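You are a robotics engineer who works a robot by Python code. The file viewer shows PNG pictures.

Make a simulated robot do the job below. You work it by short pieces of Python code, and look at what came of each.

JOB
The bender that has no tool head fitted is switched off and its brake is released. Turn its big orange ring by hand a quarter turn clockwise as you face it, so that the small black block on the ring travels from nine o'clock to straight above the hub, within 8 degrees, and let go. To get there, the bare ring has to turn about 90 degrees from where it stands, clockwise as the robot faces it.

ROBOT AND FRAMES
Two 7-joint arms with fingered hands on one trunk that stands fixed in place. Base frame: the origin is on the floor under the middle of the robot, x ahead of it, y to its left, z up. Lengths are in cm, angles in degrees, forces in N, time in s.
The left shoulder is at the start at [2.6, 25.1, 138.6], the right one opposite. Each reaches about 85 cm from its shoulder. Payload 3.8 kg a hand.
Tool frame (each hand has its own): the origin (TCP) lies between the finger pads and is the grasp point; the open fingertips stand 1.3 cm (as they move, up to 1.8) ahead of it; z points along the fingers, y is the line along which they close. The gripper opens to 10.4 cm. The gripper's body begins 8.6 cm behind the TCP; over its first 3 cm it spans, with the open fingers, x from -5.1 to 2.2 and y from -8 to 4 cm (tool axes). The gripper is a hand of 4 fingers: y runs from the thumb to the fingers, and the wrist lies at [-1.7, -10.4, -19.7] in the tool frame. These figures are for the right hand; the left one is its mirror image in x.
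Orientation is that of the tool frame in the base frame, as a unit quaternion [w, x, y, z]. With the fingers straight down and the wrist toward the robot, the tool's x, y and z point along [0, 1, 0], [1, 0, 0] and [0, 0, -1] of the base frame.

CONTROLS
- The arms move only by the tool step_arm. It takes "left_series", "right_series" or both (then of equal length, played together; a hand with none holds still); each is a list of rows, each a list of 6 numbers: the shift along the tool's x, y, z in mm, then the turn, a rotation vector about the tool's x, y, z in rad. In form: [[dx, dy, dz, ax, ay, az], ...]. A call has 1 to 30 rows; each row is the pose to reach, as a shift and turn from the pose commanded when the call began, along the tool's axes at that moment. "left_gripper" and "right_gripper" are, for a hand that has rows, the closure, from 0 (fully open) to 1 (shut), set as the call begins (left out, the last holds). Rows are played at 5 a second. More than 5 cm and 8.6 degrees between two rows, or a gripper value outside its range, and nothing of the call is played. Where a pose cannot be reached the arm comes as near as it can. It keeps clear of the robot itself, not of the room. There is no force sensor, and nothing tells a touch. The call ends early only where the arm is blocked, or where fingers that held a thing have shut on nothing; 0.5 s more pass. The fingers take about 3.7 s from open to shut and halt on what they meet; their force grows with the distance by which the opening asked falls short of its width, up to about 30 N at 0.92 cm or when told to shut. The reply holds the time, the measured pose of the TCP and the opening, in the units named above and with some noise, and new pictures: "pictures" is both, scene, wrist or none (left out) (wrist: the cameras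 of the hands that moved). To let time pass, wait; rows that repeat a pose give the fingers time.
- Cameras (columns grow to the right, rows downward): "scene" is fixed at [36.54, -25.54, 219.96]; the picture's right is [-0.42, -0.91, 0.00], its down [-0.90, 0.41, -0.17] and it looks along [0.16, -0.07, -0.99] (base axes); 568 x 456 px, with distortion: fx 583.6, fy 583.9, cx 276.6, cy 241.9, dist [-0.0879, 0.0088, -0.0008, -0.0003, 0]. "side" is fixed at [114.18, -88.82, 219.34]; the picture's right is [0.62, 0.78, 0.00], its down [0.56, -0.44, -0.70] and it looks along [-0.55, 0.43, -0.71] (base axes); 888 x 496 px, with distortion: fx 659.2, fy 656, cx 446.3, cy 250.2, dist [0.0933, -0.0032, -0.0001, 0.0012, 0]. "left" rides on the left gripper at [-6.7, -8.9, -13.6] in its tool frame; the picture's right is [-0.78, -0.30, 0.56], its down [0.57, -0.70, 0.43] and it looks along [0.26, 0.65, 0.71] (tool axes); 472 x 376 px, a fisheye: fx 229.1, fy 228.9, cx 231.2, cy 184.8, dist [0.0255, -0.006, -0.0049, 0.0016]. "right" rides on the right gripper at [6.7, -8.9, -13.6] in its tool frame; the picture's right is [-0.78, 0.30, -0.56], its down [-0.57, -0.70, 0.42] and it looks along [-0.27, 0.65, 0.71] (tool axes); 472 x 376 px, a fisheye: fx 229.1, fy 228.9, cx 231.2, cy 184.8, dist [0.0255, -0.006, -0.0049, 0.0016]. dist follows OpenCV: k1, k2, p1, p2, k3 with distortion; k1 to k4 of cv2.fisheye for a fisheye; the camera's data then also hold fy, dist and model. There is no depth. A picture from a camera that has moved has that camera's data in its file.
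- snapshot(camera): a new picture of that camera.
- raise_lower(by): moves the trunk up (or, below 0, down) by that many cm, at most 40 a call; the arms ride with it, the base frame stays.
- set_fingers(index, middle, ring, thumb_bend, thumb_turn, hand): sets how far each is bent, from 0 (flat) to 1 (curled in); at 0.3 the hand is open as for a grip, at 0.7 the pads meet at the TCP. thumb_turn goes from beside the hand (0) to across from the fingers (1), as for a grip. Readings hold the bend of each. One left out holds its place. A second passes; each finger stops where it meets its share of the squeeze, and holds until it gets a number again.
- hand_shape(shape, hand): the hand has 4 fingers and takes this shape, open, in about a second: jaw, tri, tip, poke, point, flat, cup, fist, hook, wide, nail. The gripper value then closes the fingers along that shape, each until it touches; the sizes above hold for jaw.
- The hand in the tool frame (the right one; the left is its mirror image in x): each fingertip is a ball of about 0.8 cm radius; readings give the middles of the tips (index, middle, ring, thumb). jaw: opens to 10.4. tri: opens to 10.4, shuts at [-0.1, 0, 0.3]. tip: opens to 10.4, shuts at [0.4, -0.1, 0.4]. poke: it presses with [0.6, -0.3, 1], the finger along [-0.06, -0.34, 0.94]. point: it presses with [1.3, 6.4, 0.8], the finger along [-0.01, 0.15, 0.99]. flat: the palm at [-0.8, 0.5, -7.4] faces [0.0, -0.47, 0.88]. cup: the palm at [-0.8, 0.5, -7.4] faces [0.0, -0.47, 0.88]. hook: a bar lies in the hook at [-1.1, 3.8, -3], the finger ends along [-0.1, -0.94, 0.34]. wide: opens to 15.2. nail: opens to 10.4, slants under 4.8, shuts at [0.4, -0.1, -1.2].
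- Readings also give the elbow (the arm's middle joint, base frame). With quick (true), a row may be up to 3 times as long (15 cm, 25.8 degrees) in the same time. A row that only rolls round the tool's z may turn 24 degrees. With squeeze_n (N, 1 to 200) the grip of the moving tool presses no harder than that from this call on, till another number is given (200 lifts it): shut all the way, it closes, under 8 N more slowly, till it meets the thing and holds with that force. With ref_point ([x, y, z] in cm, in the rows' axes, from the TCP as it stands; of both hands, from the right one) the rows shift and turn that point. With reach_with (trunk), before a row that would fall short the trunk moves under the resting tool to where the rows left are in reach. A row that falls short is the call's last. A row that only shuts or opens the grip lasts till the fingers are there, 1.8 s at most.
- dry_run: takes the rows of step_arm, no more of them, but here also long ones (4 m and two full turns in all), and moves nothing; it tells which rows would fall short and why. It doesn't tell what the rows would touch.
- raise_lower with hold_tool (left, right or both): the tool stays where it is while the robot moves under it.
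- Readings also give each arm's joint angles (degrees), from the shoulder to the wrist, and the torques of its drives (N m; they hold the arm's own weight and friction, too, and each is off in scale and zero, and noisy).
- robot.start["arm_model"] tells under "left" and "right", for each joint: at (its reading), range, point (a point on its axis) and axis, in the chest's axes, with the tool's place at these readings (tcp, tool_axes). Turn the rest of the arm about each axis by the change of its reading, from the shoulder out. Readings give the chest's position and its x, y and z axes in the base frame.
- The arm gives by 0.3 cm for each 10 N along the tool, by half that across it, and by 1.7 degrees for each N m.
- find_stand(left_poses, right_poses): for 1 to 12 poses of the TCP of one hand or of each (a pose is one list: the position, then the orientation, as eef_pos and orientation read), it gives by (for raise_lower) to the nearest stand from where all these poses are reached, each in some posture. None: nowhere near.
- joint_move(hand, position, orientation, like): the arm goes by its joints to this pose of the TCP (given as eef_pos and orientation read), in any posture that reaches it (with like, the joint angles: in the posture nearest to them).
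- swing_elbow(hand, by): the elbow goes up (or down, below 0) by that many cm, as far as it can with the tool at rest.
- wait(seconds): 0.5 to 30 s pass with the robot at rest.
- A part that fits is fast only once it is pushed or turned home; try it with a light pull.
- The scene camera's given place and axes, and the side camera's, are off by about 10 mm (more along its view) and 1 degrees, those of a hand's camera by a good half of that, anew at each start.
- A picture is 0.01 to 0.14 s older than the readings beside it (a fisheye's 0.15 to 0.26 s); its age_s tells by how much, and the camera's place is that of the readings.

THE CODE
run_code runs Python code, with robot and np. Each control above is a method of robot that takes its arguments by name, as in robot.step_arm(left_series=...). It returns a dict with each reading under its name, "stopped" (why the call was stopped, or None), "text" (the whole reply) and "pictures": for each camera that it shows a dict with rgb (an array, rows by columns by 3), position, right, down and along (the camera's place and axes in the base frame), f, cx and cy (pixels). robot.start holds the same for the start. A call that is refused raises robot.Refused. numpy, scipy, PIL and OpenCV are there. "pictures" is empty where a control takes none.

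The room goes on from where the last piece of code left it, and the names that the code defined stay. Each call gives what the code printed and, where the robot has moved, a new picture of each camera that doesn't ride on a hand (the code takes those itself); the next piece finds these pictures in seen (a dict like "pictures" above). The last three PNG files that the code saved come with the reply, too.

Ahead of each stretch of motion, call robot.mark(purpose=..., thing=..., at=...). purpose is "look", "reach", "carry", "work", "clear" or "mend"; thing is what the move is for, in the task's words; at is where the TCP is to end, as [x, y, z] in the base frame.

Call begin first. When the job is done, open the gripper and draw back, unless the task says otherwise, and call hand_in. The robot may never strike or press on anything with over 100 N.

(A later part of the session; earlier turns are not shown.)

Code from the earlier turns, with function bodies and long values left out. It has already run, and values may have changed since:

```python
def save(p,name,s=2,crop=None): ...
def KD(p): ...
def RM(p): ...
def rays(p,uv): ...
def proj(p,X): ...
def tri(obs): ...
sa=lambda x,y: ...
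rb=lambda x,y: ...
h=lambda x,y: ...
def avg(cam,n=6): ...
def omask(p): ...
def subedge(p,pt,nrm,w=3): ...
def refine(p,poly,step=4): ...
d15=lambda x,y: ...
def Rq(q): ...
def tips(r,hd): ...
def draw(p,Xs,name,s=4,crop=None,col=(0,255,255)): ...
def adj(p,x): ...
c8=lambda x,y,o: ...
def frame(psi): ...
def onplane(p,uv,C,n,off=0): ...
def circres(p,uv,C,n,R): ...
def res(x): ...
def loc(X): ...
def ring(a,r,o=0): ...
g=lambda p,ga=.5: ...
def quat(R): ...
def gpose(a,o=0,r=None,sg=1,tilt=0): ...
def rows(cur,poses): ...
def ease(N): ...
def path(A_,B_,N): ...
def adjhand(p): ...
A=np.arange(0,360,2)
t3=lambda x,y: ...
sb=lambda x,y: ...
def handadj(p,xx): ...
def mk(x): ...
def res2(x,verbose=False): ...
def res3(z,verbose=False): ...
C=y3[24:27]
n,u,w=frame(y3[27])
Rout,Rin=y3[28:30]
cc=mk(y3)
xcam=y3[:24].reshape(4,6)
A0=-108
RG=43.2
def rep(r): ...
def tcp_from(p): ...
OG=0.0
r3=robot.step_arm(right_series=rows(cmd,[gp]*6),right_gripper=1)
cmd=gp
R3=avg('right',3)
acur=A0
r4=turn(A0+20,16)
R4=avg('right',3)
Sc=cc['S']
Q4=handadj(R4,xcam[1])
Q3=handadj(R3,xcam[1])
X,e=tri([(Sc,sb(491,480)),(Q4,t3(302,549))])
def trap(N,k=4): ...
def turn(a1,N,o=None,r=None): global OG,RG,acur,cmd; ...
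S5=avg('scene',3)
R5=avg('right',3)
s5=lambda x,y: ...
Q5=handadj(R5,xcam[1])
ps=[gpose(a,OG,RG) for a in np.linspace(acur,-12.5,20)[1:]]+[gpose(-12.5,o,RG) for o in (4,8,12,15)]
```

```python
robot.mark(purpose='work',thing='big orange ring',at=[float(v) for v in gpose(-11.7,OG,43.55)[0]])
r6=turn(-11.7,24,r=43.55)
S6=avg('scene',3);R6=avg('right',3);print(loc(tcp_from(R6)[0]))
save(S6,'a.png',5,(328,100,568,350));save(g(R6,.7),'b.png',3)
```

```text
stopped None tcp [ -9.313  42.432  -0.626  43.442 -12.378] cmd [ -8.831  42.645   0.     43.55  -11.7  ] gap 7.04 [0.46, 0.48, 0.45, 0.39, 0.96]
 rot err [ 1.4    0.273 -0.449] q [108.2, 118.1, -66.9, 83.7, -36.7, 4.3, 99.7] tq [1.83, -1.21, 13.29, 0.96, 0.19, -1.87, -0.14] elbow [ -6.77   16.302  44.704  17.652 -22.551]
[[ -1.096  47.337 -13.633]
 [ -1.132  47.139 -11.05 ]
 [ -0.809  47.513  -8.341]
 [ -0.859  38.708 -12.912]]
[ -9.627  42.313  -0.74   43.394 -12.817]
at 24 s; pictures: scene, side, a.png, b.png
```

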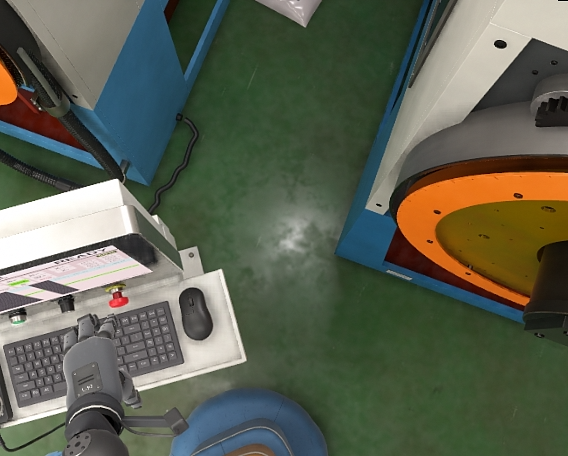

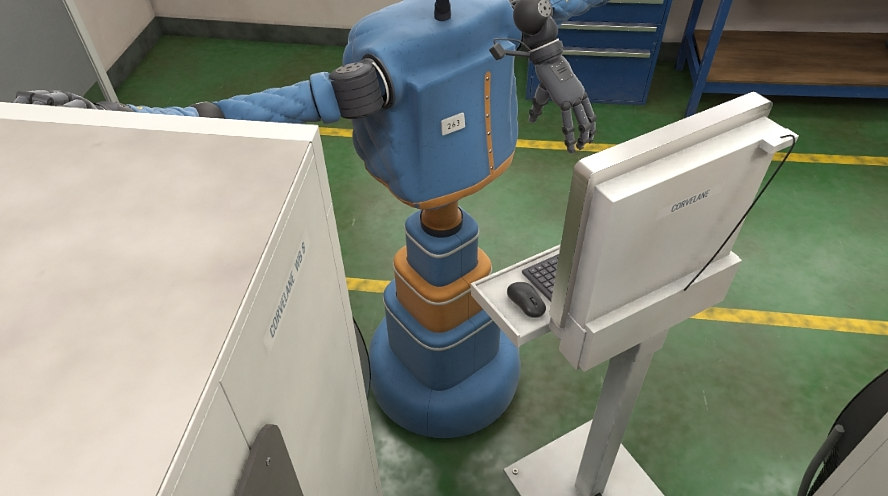

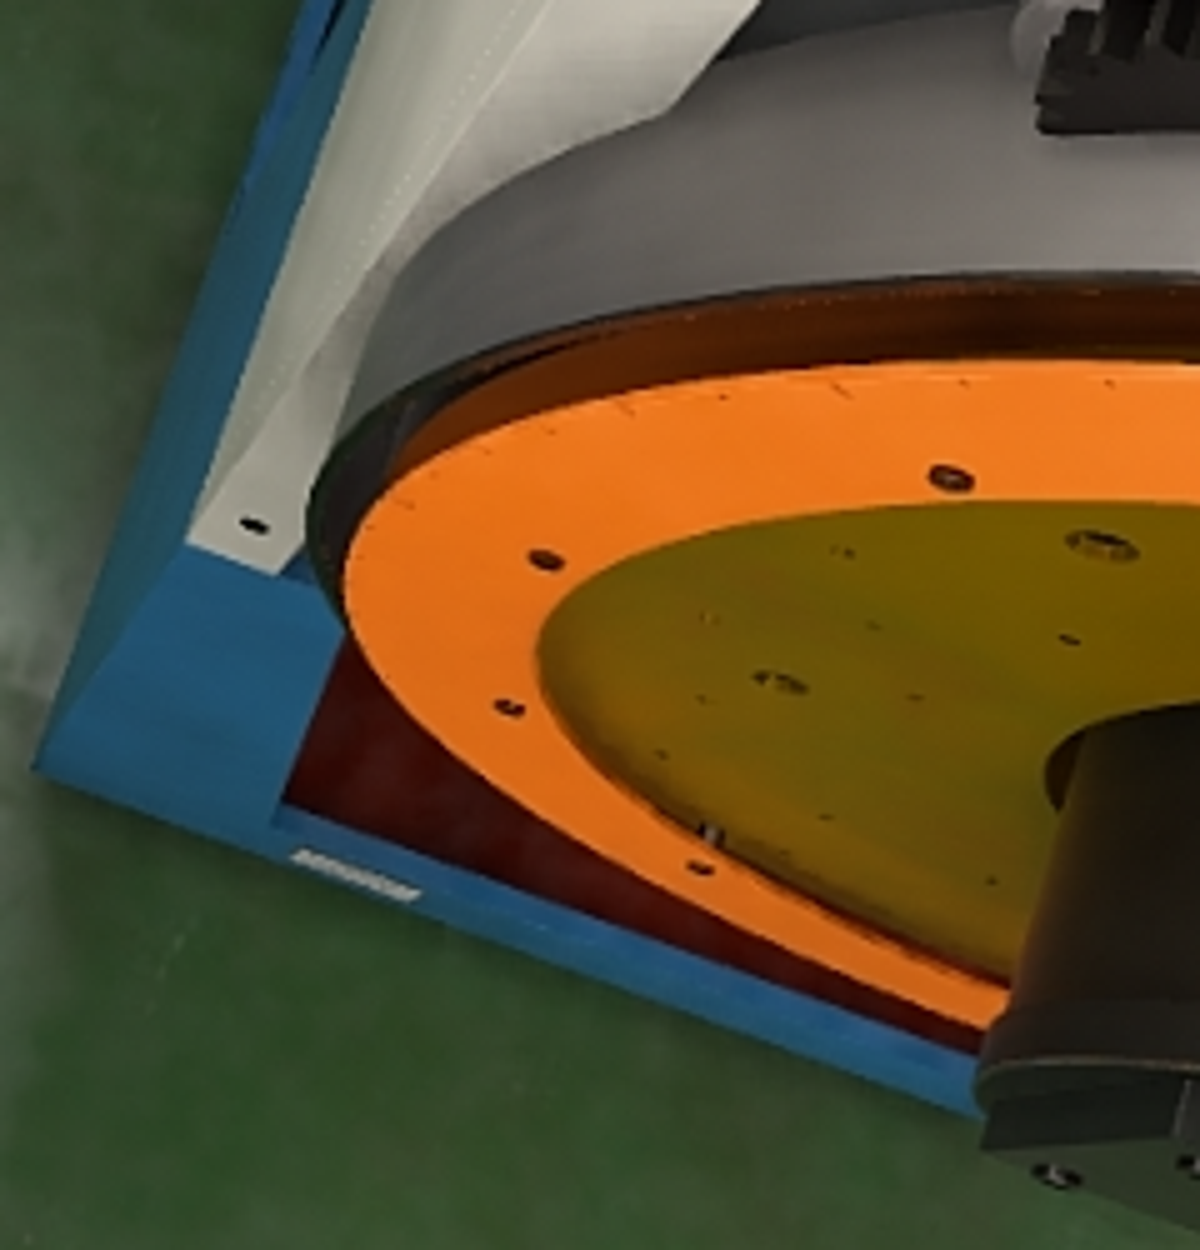

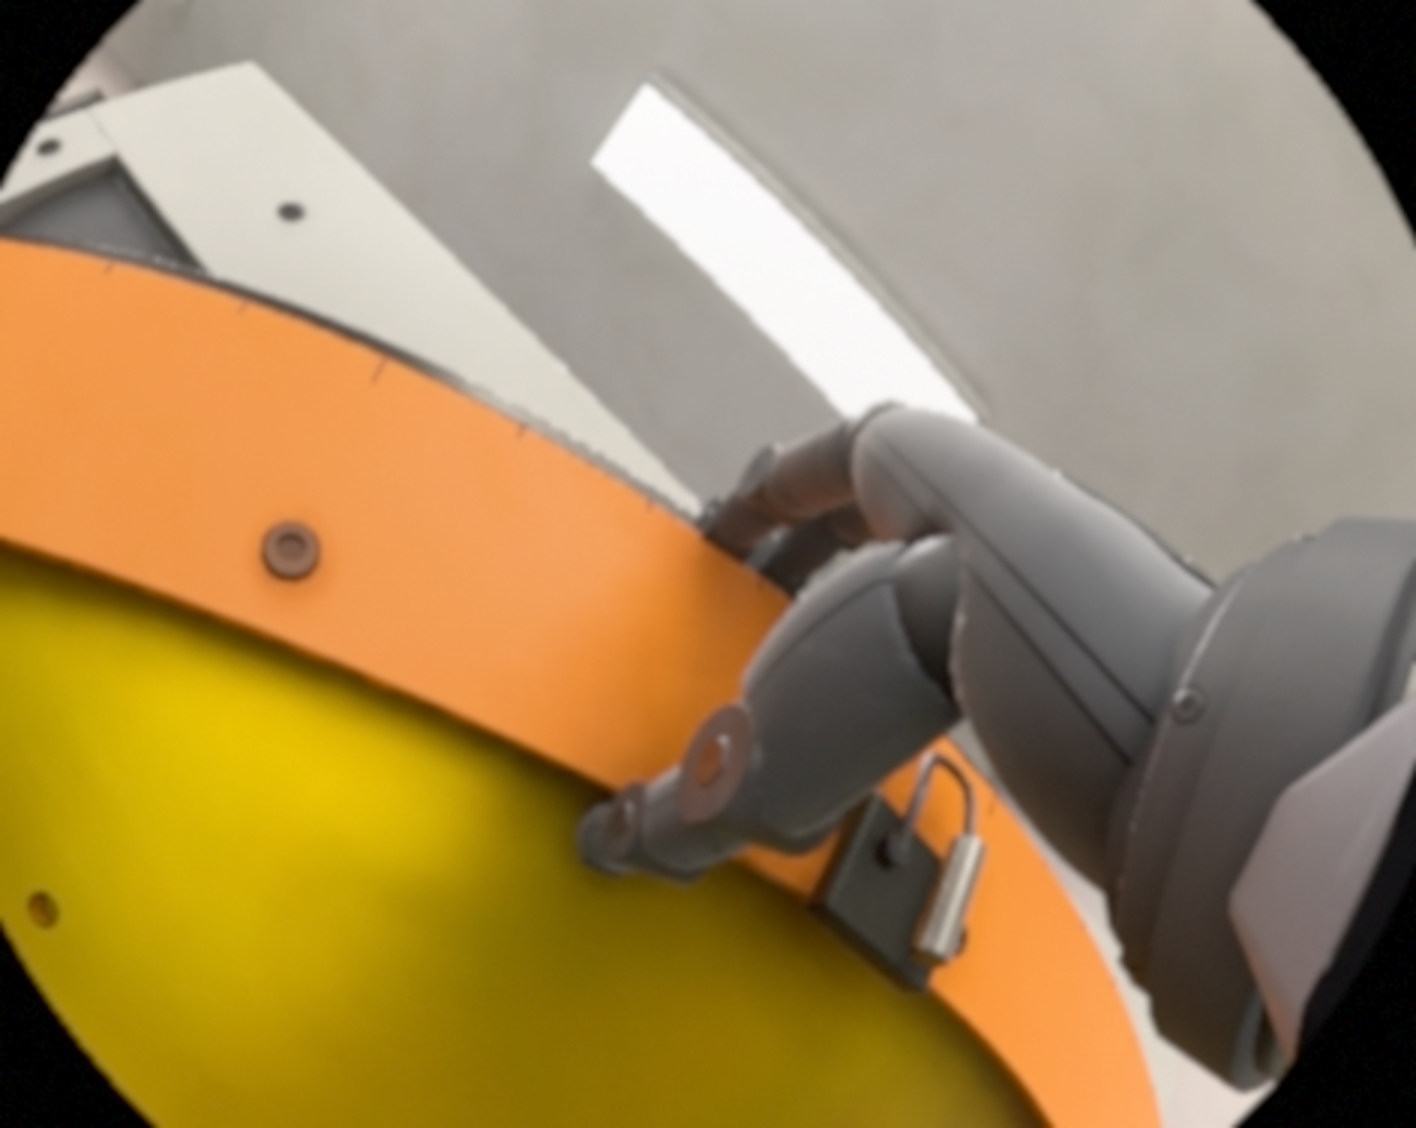

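```python
print(loc(onplane(Sc,[s5(951,478),s5(546,559),s5(509,708),s5(700,868)],C,n,-.385)))
Q6=handadj(R6,xcam[1]);print(loc(onplane(Q6,[t3(291,550)],C,n,-.4)))
print('block',loc(onplane(Q6,[t3(876,795),t3(826,905),t3(925,990),t3(941,858)],C,n,-1.1)))
out=gpose(acur,14,RG)
ps=[cmd]*6+path(cmd,out,12)
print(robot.dry_run(right_series=rows(cmd,ps))['text'])
```

```text
[[ -34.439   22.135    0.385   40.939  -57.27 ]
 [ -41.013    2.023    0.385   41.062  -87.176]
 [ -36.451  -18.859    0.385   41.04  -117.356]
 [ -22.252  -34.321    0.385   40.903 -147.043]]
[[-18.634  36.844   0.4    41.288 -26.829]]
block [[-3.906 42.649  1.1   42.827 -5.233]
 [-4.051 38.992  1.1   39.202 -5.931]
 [ 0.554 38.788  1.1   38.792  0.819]
 [-0.614 42.621  1.1   42.625 -0.825]]
every row is in reach
right fingertips at the last pose, as now bent (base frame): [[14.8, -73.8, 166.0], [13.3, -75.3, 166.2], [11.6, -76.5, 167.0], [13.2, -75.4, 157.7]]
at 24 s; pictures: scene, side
```

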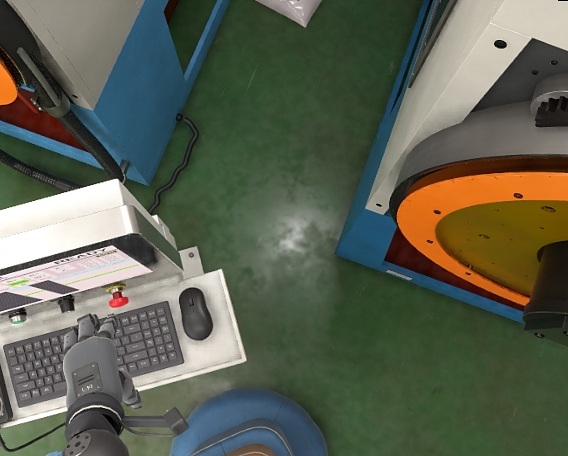

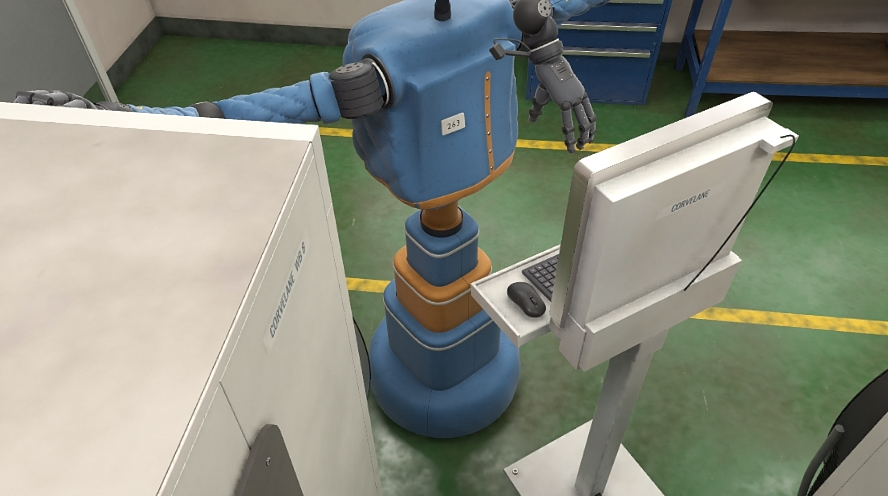

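```python
robot.mark(purpose='clear',thing='big orange ring',at=[float(v) for v in out[0]])
ps=[gpose(acur,o,RG) for o in(0,.05,.15,.3,.4,.5)]
r7=robot.step_arm(right_series=rows(cmd,ps),right_gripper=0);cmd=ps[-1];rep(r7)
if r7['stopped'] is None and r7['right_finger_gap']>9.3:
    r8=robot.step_arm(right_series=rows(cmd,path(cmd,out,11)));cmd=out;rep(r8)
S7=avg('scene',3);R7=avg('right',3)
save(S7,'a.png',5,(328,100,568,350))
Q7=handadj(R7,xcam[1])
draw(g(Q7,.7),np.array([ring(a,r_,1.1) for a in(-8,0,8) for r_ in np.arange(30,49,1.5)]),'b.png',3)
```

```text
stopped None tcp [ -9.05   42.902   0.668  43.846 -11.911] cmd [ -8.831  42.645   0.5    43.55  -11.7  ] gap 9.96 [0.3, 0.3, 0.3, 0.1, 0.97]
 rot err [ 0.142 -0.037 -0.103] q [110.8, 118.6, -68.0, 84.7, -36.7, 4.3, 98.8] tq [-2.19, -5.84, 6.51, 1.92, 0.19, -0.38, 0.02] elbow [ -6.678  15.512  44.881  16.888 -23.29 ]
[[  0.422  49.743 -13.304]
 [  0.254  49.785 -10.655]
 [  0.535  49.913  -7.877]
 [  0.532  37.916 -12.034]]
stopped None tcp [ -8.993  42.722  14.244  43.658 -11.887] cmd [ -8.831  42.645  14.     43.55  -11.7  ] gap 9.96 [0.3, 0.3, 0.3, 0.1, 0.97]
 rot err [ 0.14  -0.326 -0.023] q [102.3, 142.7, -62.3, 108.8, -27.7, -0.9, 104.7] tq [-5.78, -2.53, 6.68, 0.14, 0.1, -0.4, -0.06] elbow [ -4.457  15.392  58.342  16.025 -16.151]
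[[ 13.993  49.556 -13.277]
 [ 13.836  49.597 -10.617]
 [ 14.129  49.723  -7.83 ]
 [ 14.108  37.728 -12.018]]
at 29 s; pictures: scene, side, a.png, b.png
```

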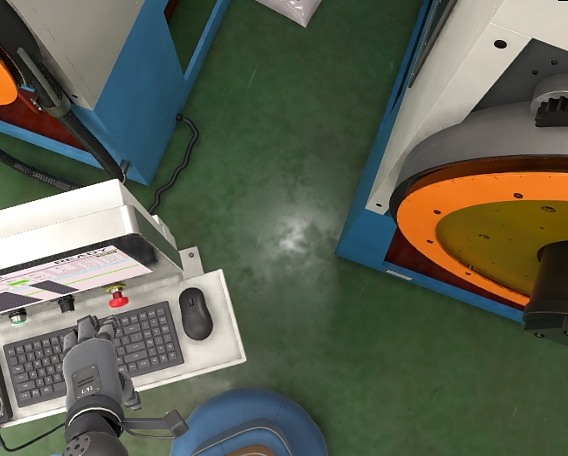

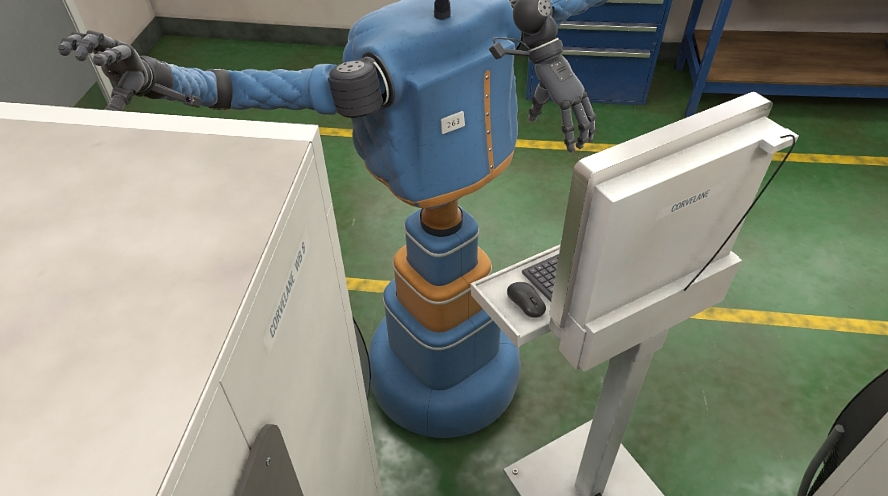

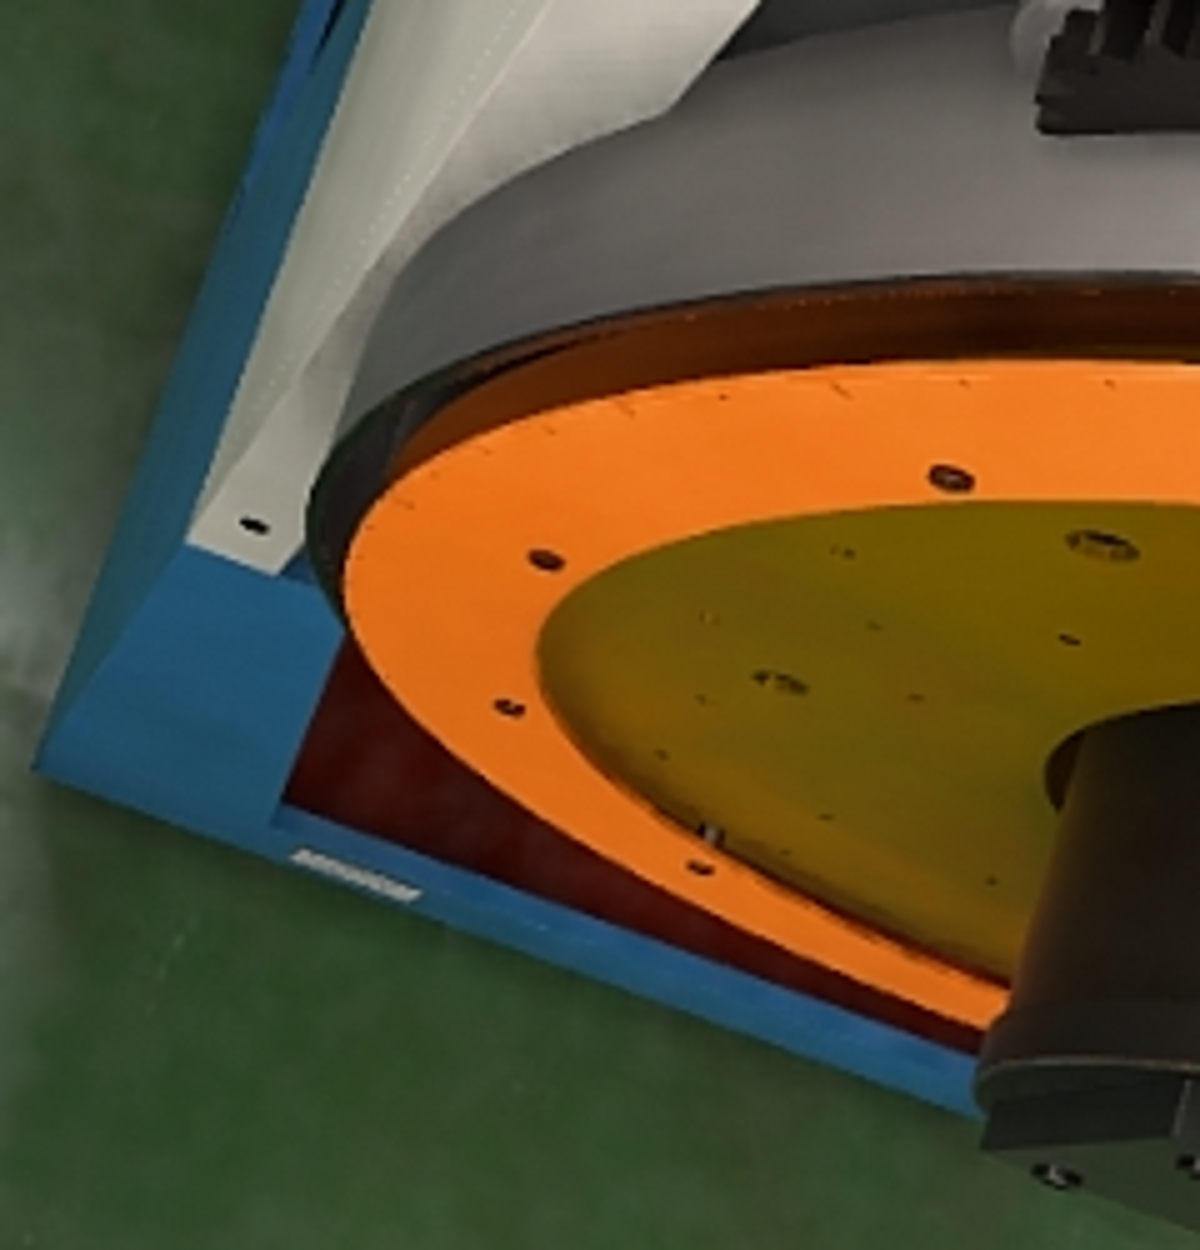

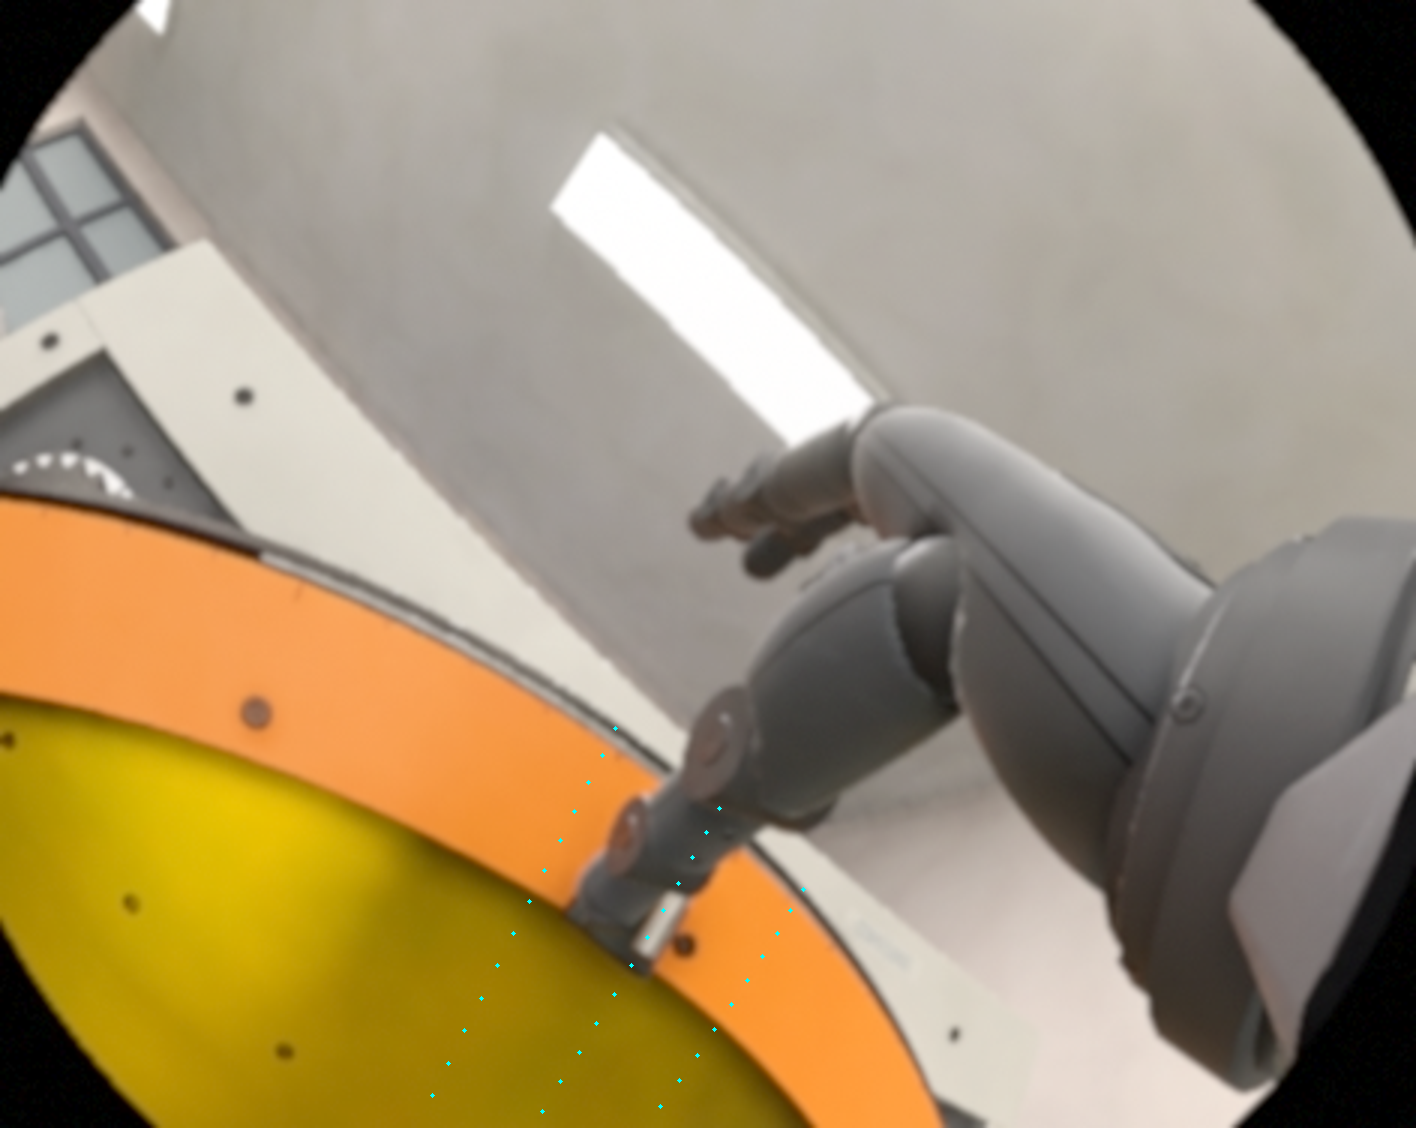

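Request:
hand_in()

```text
Handed in.
```

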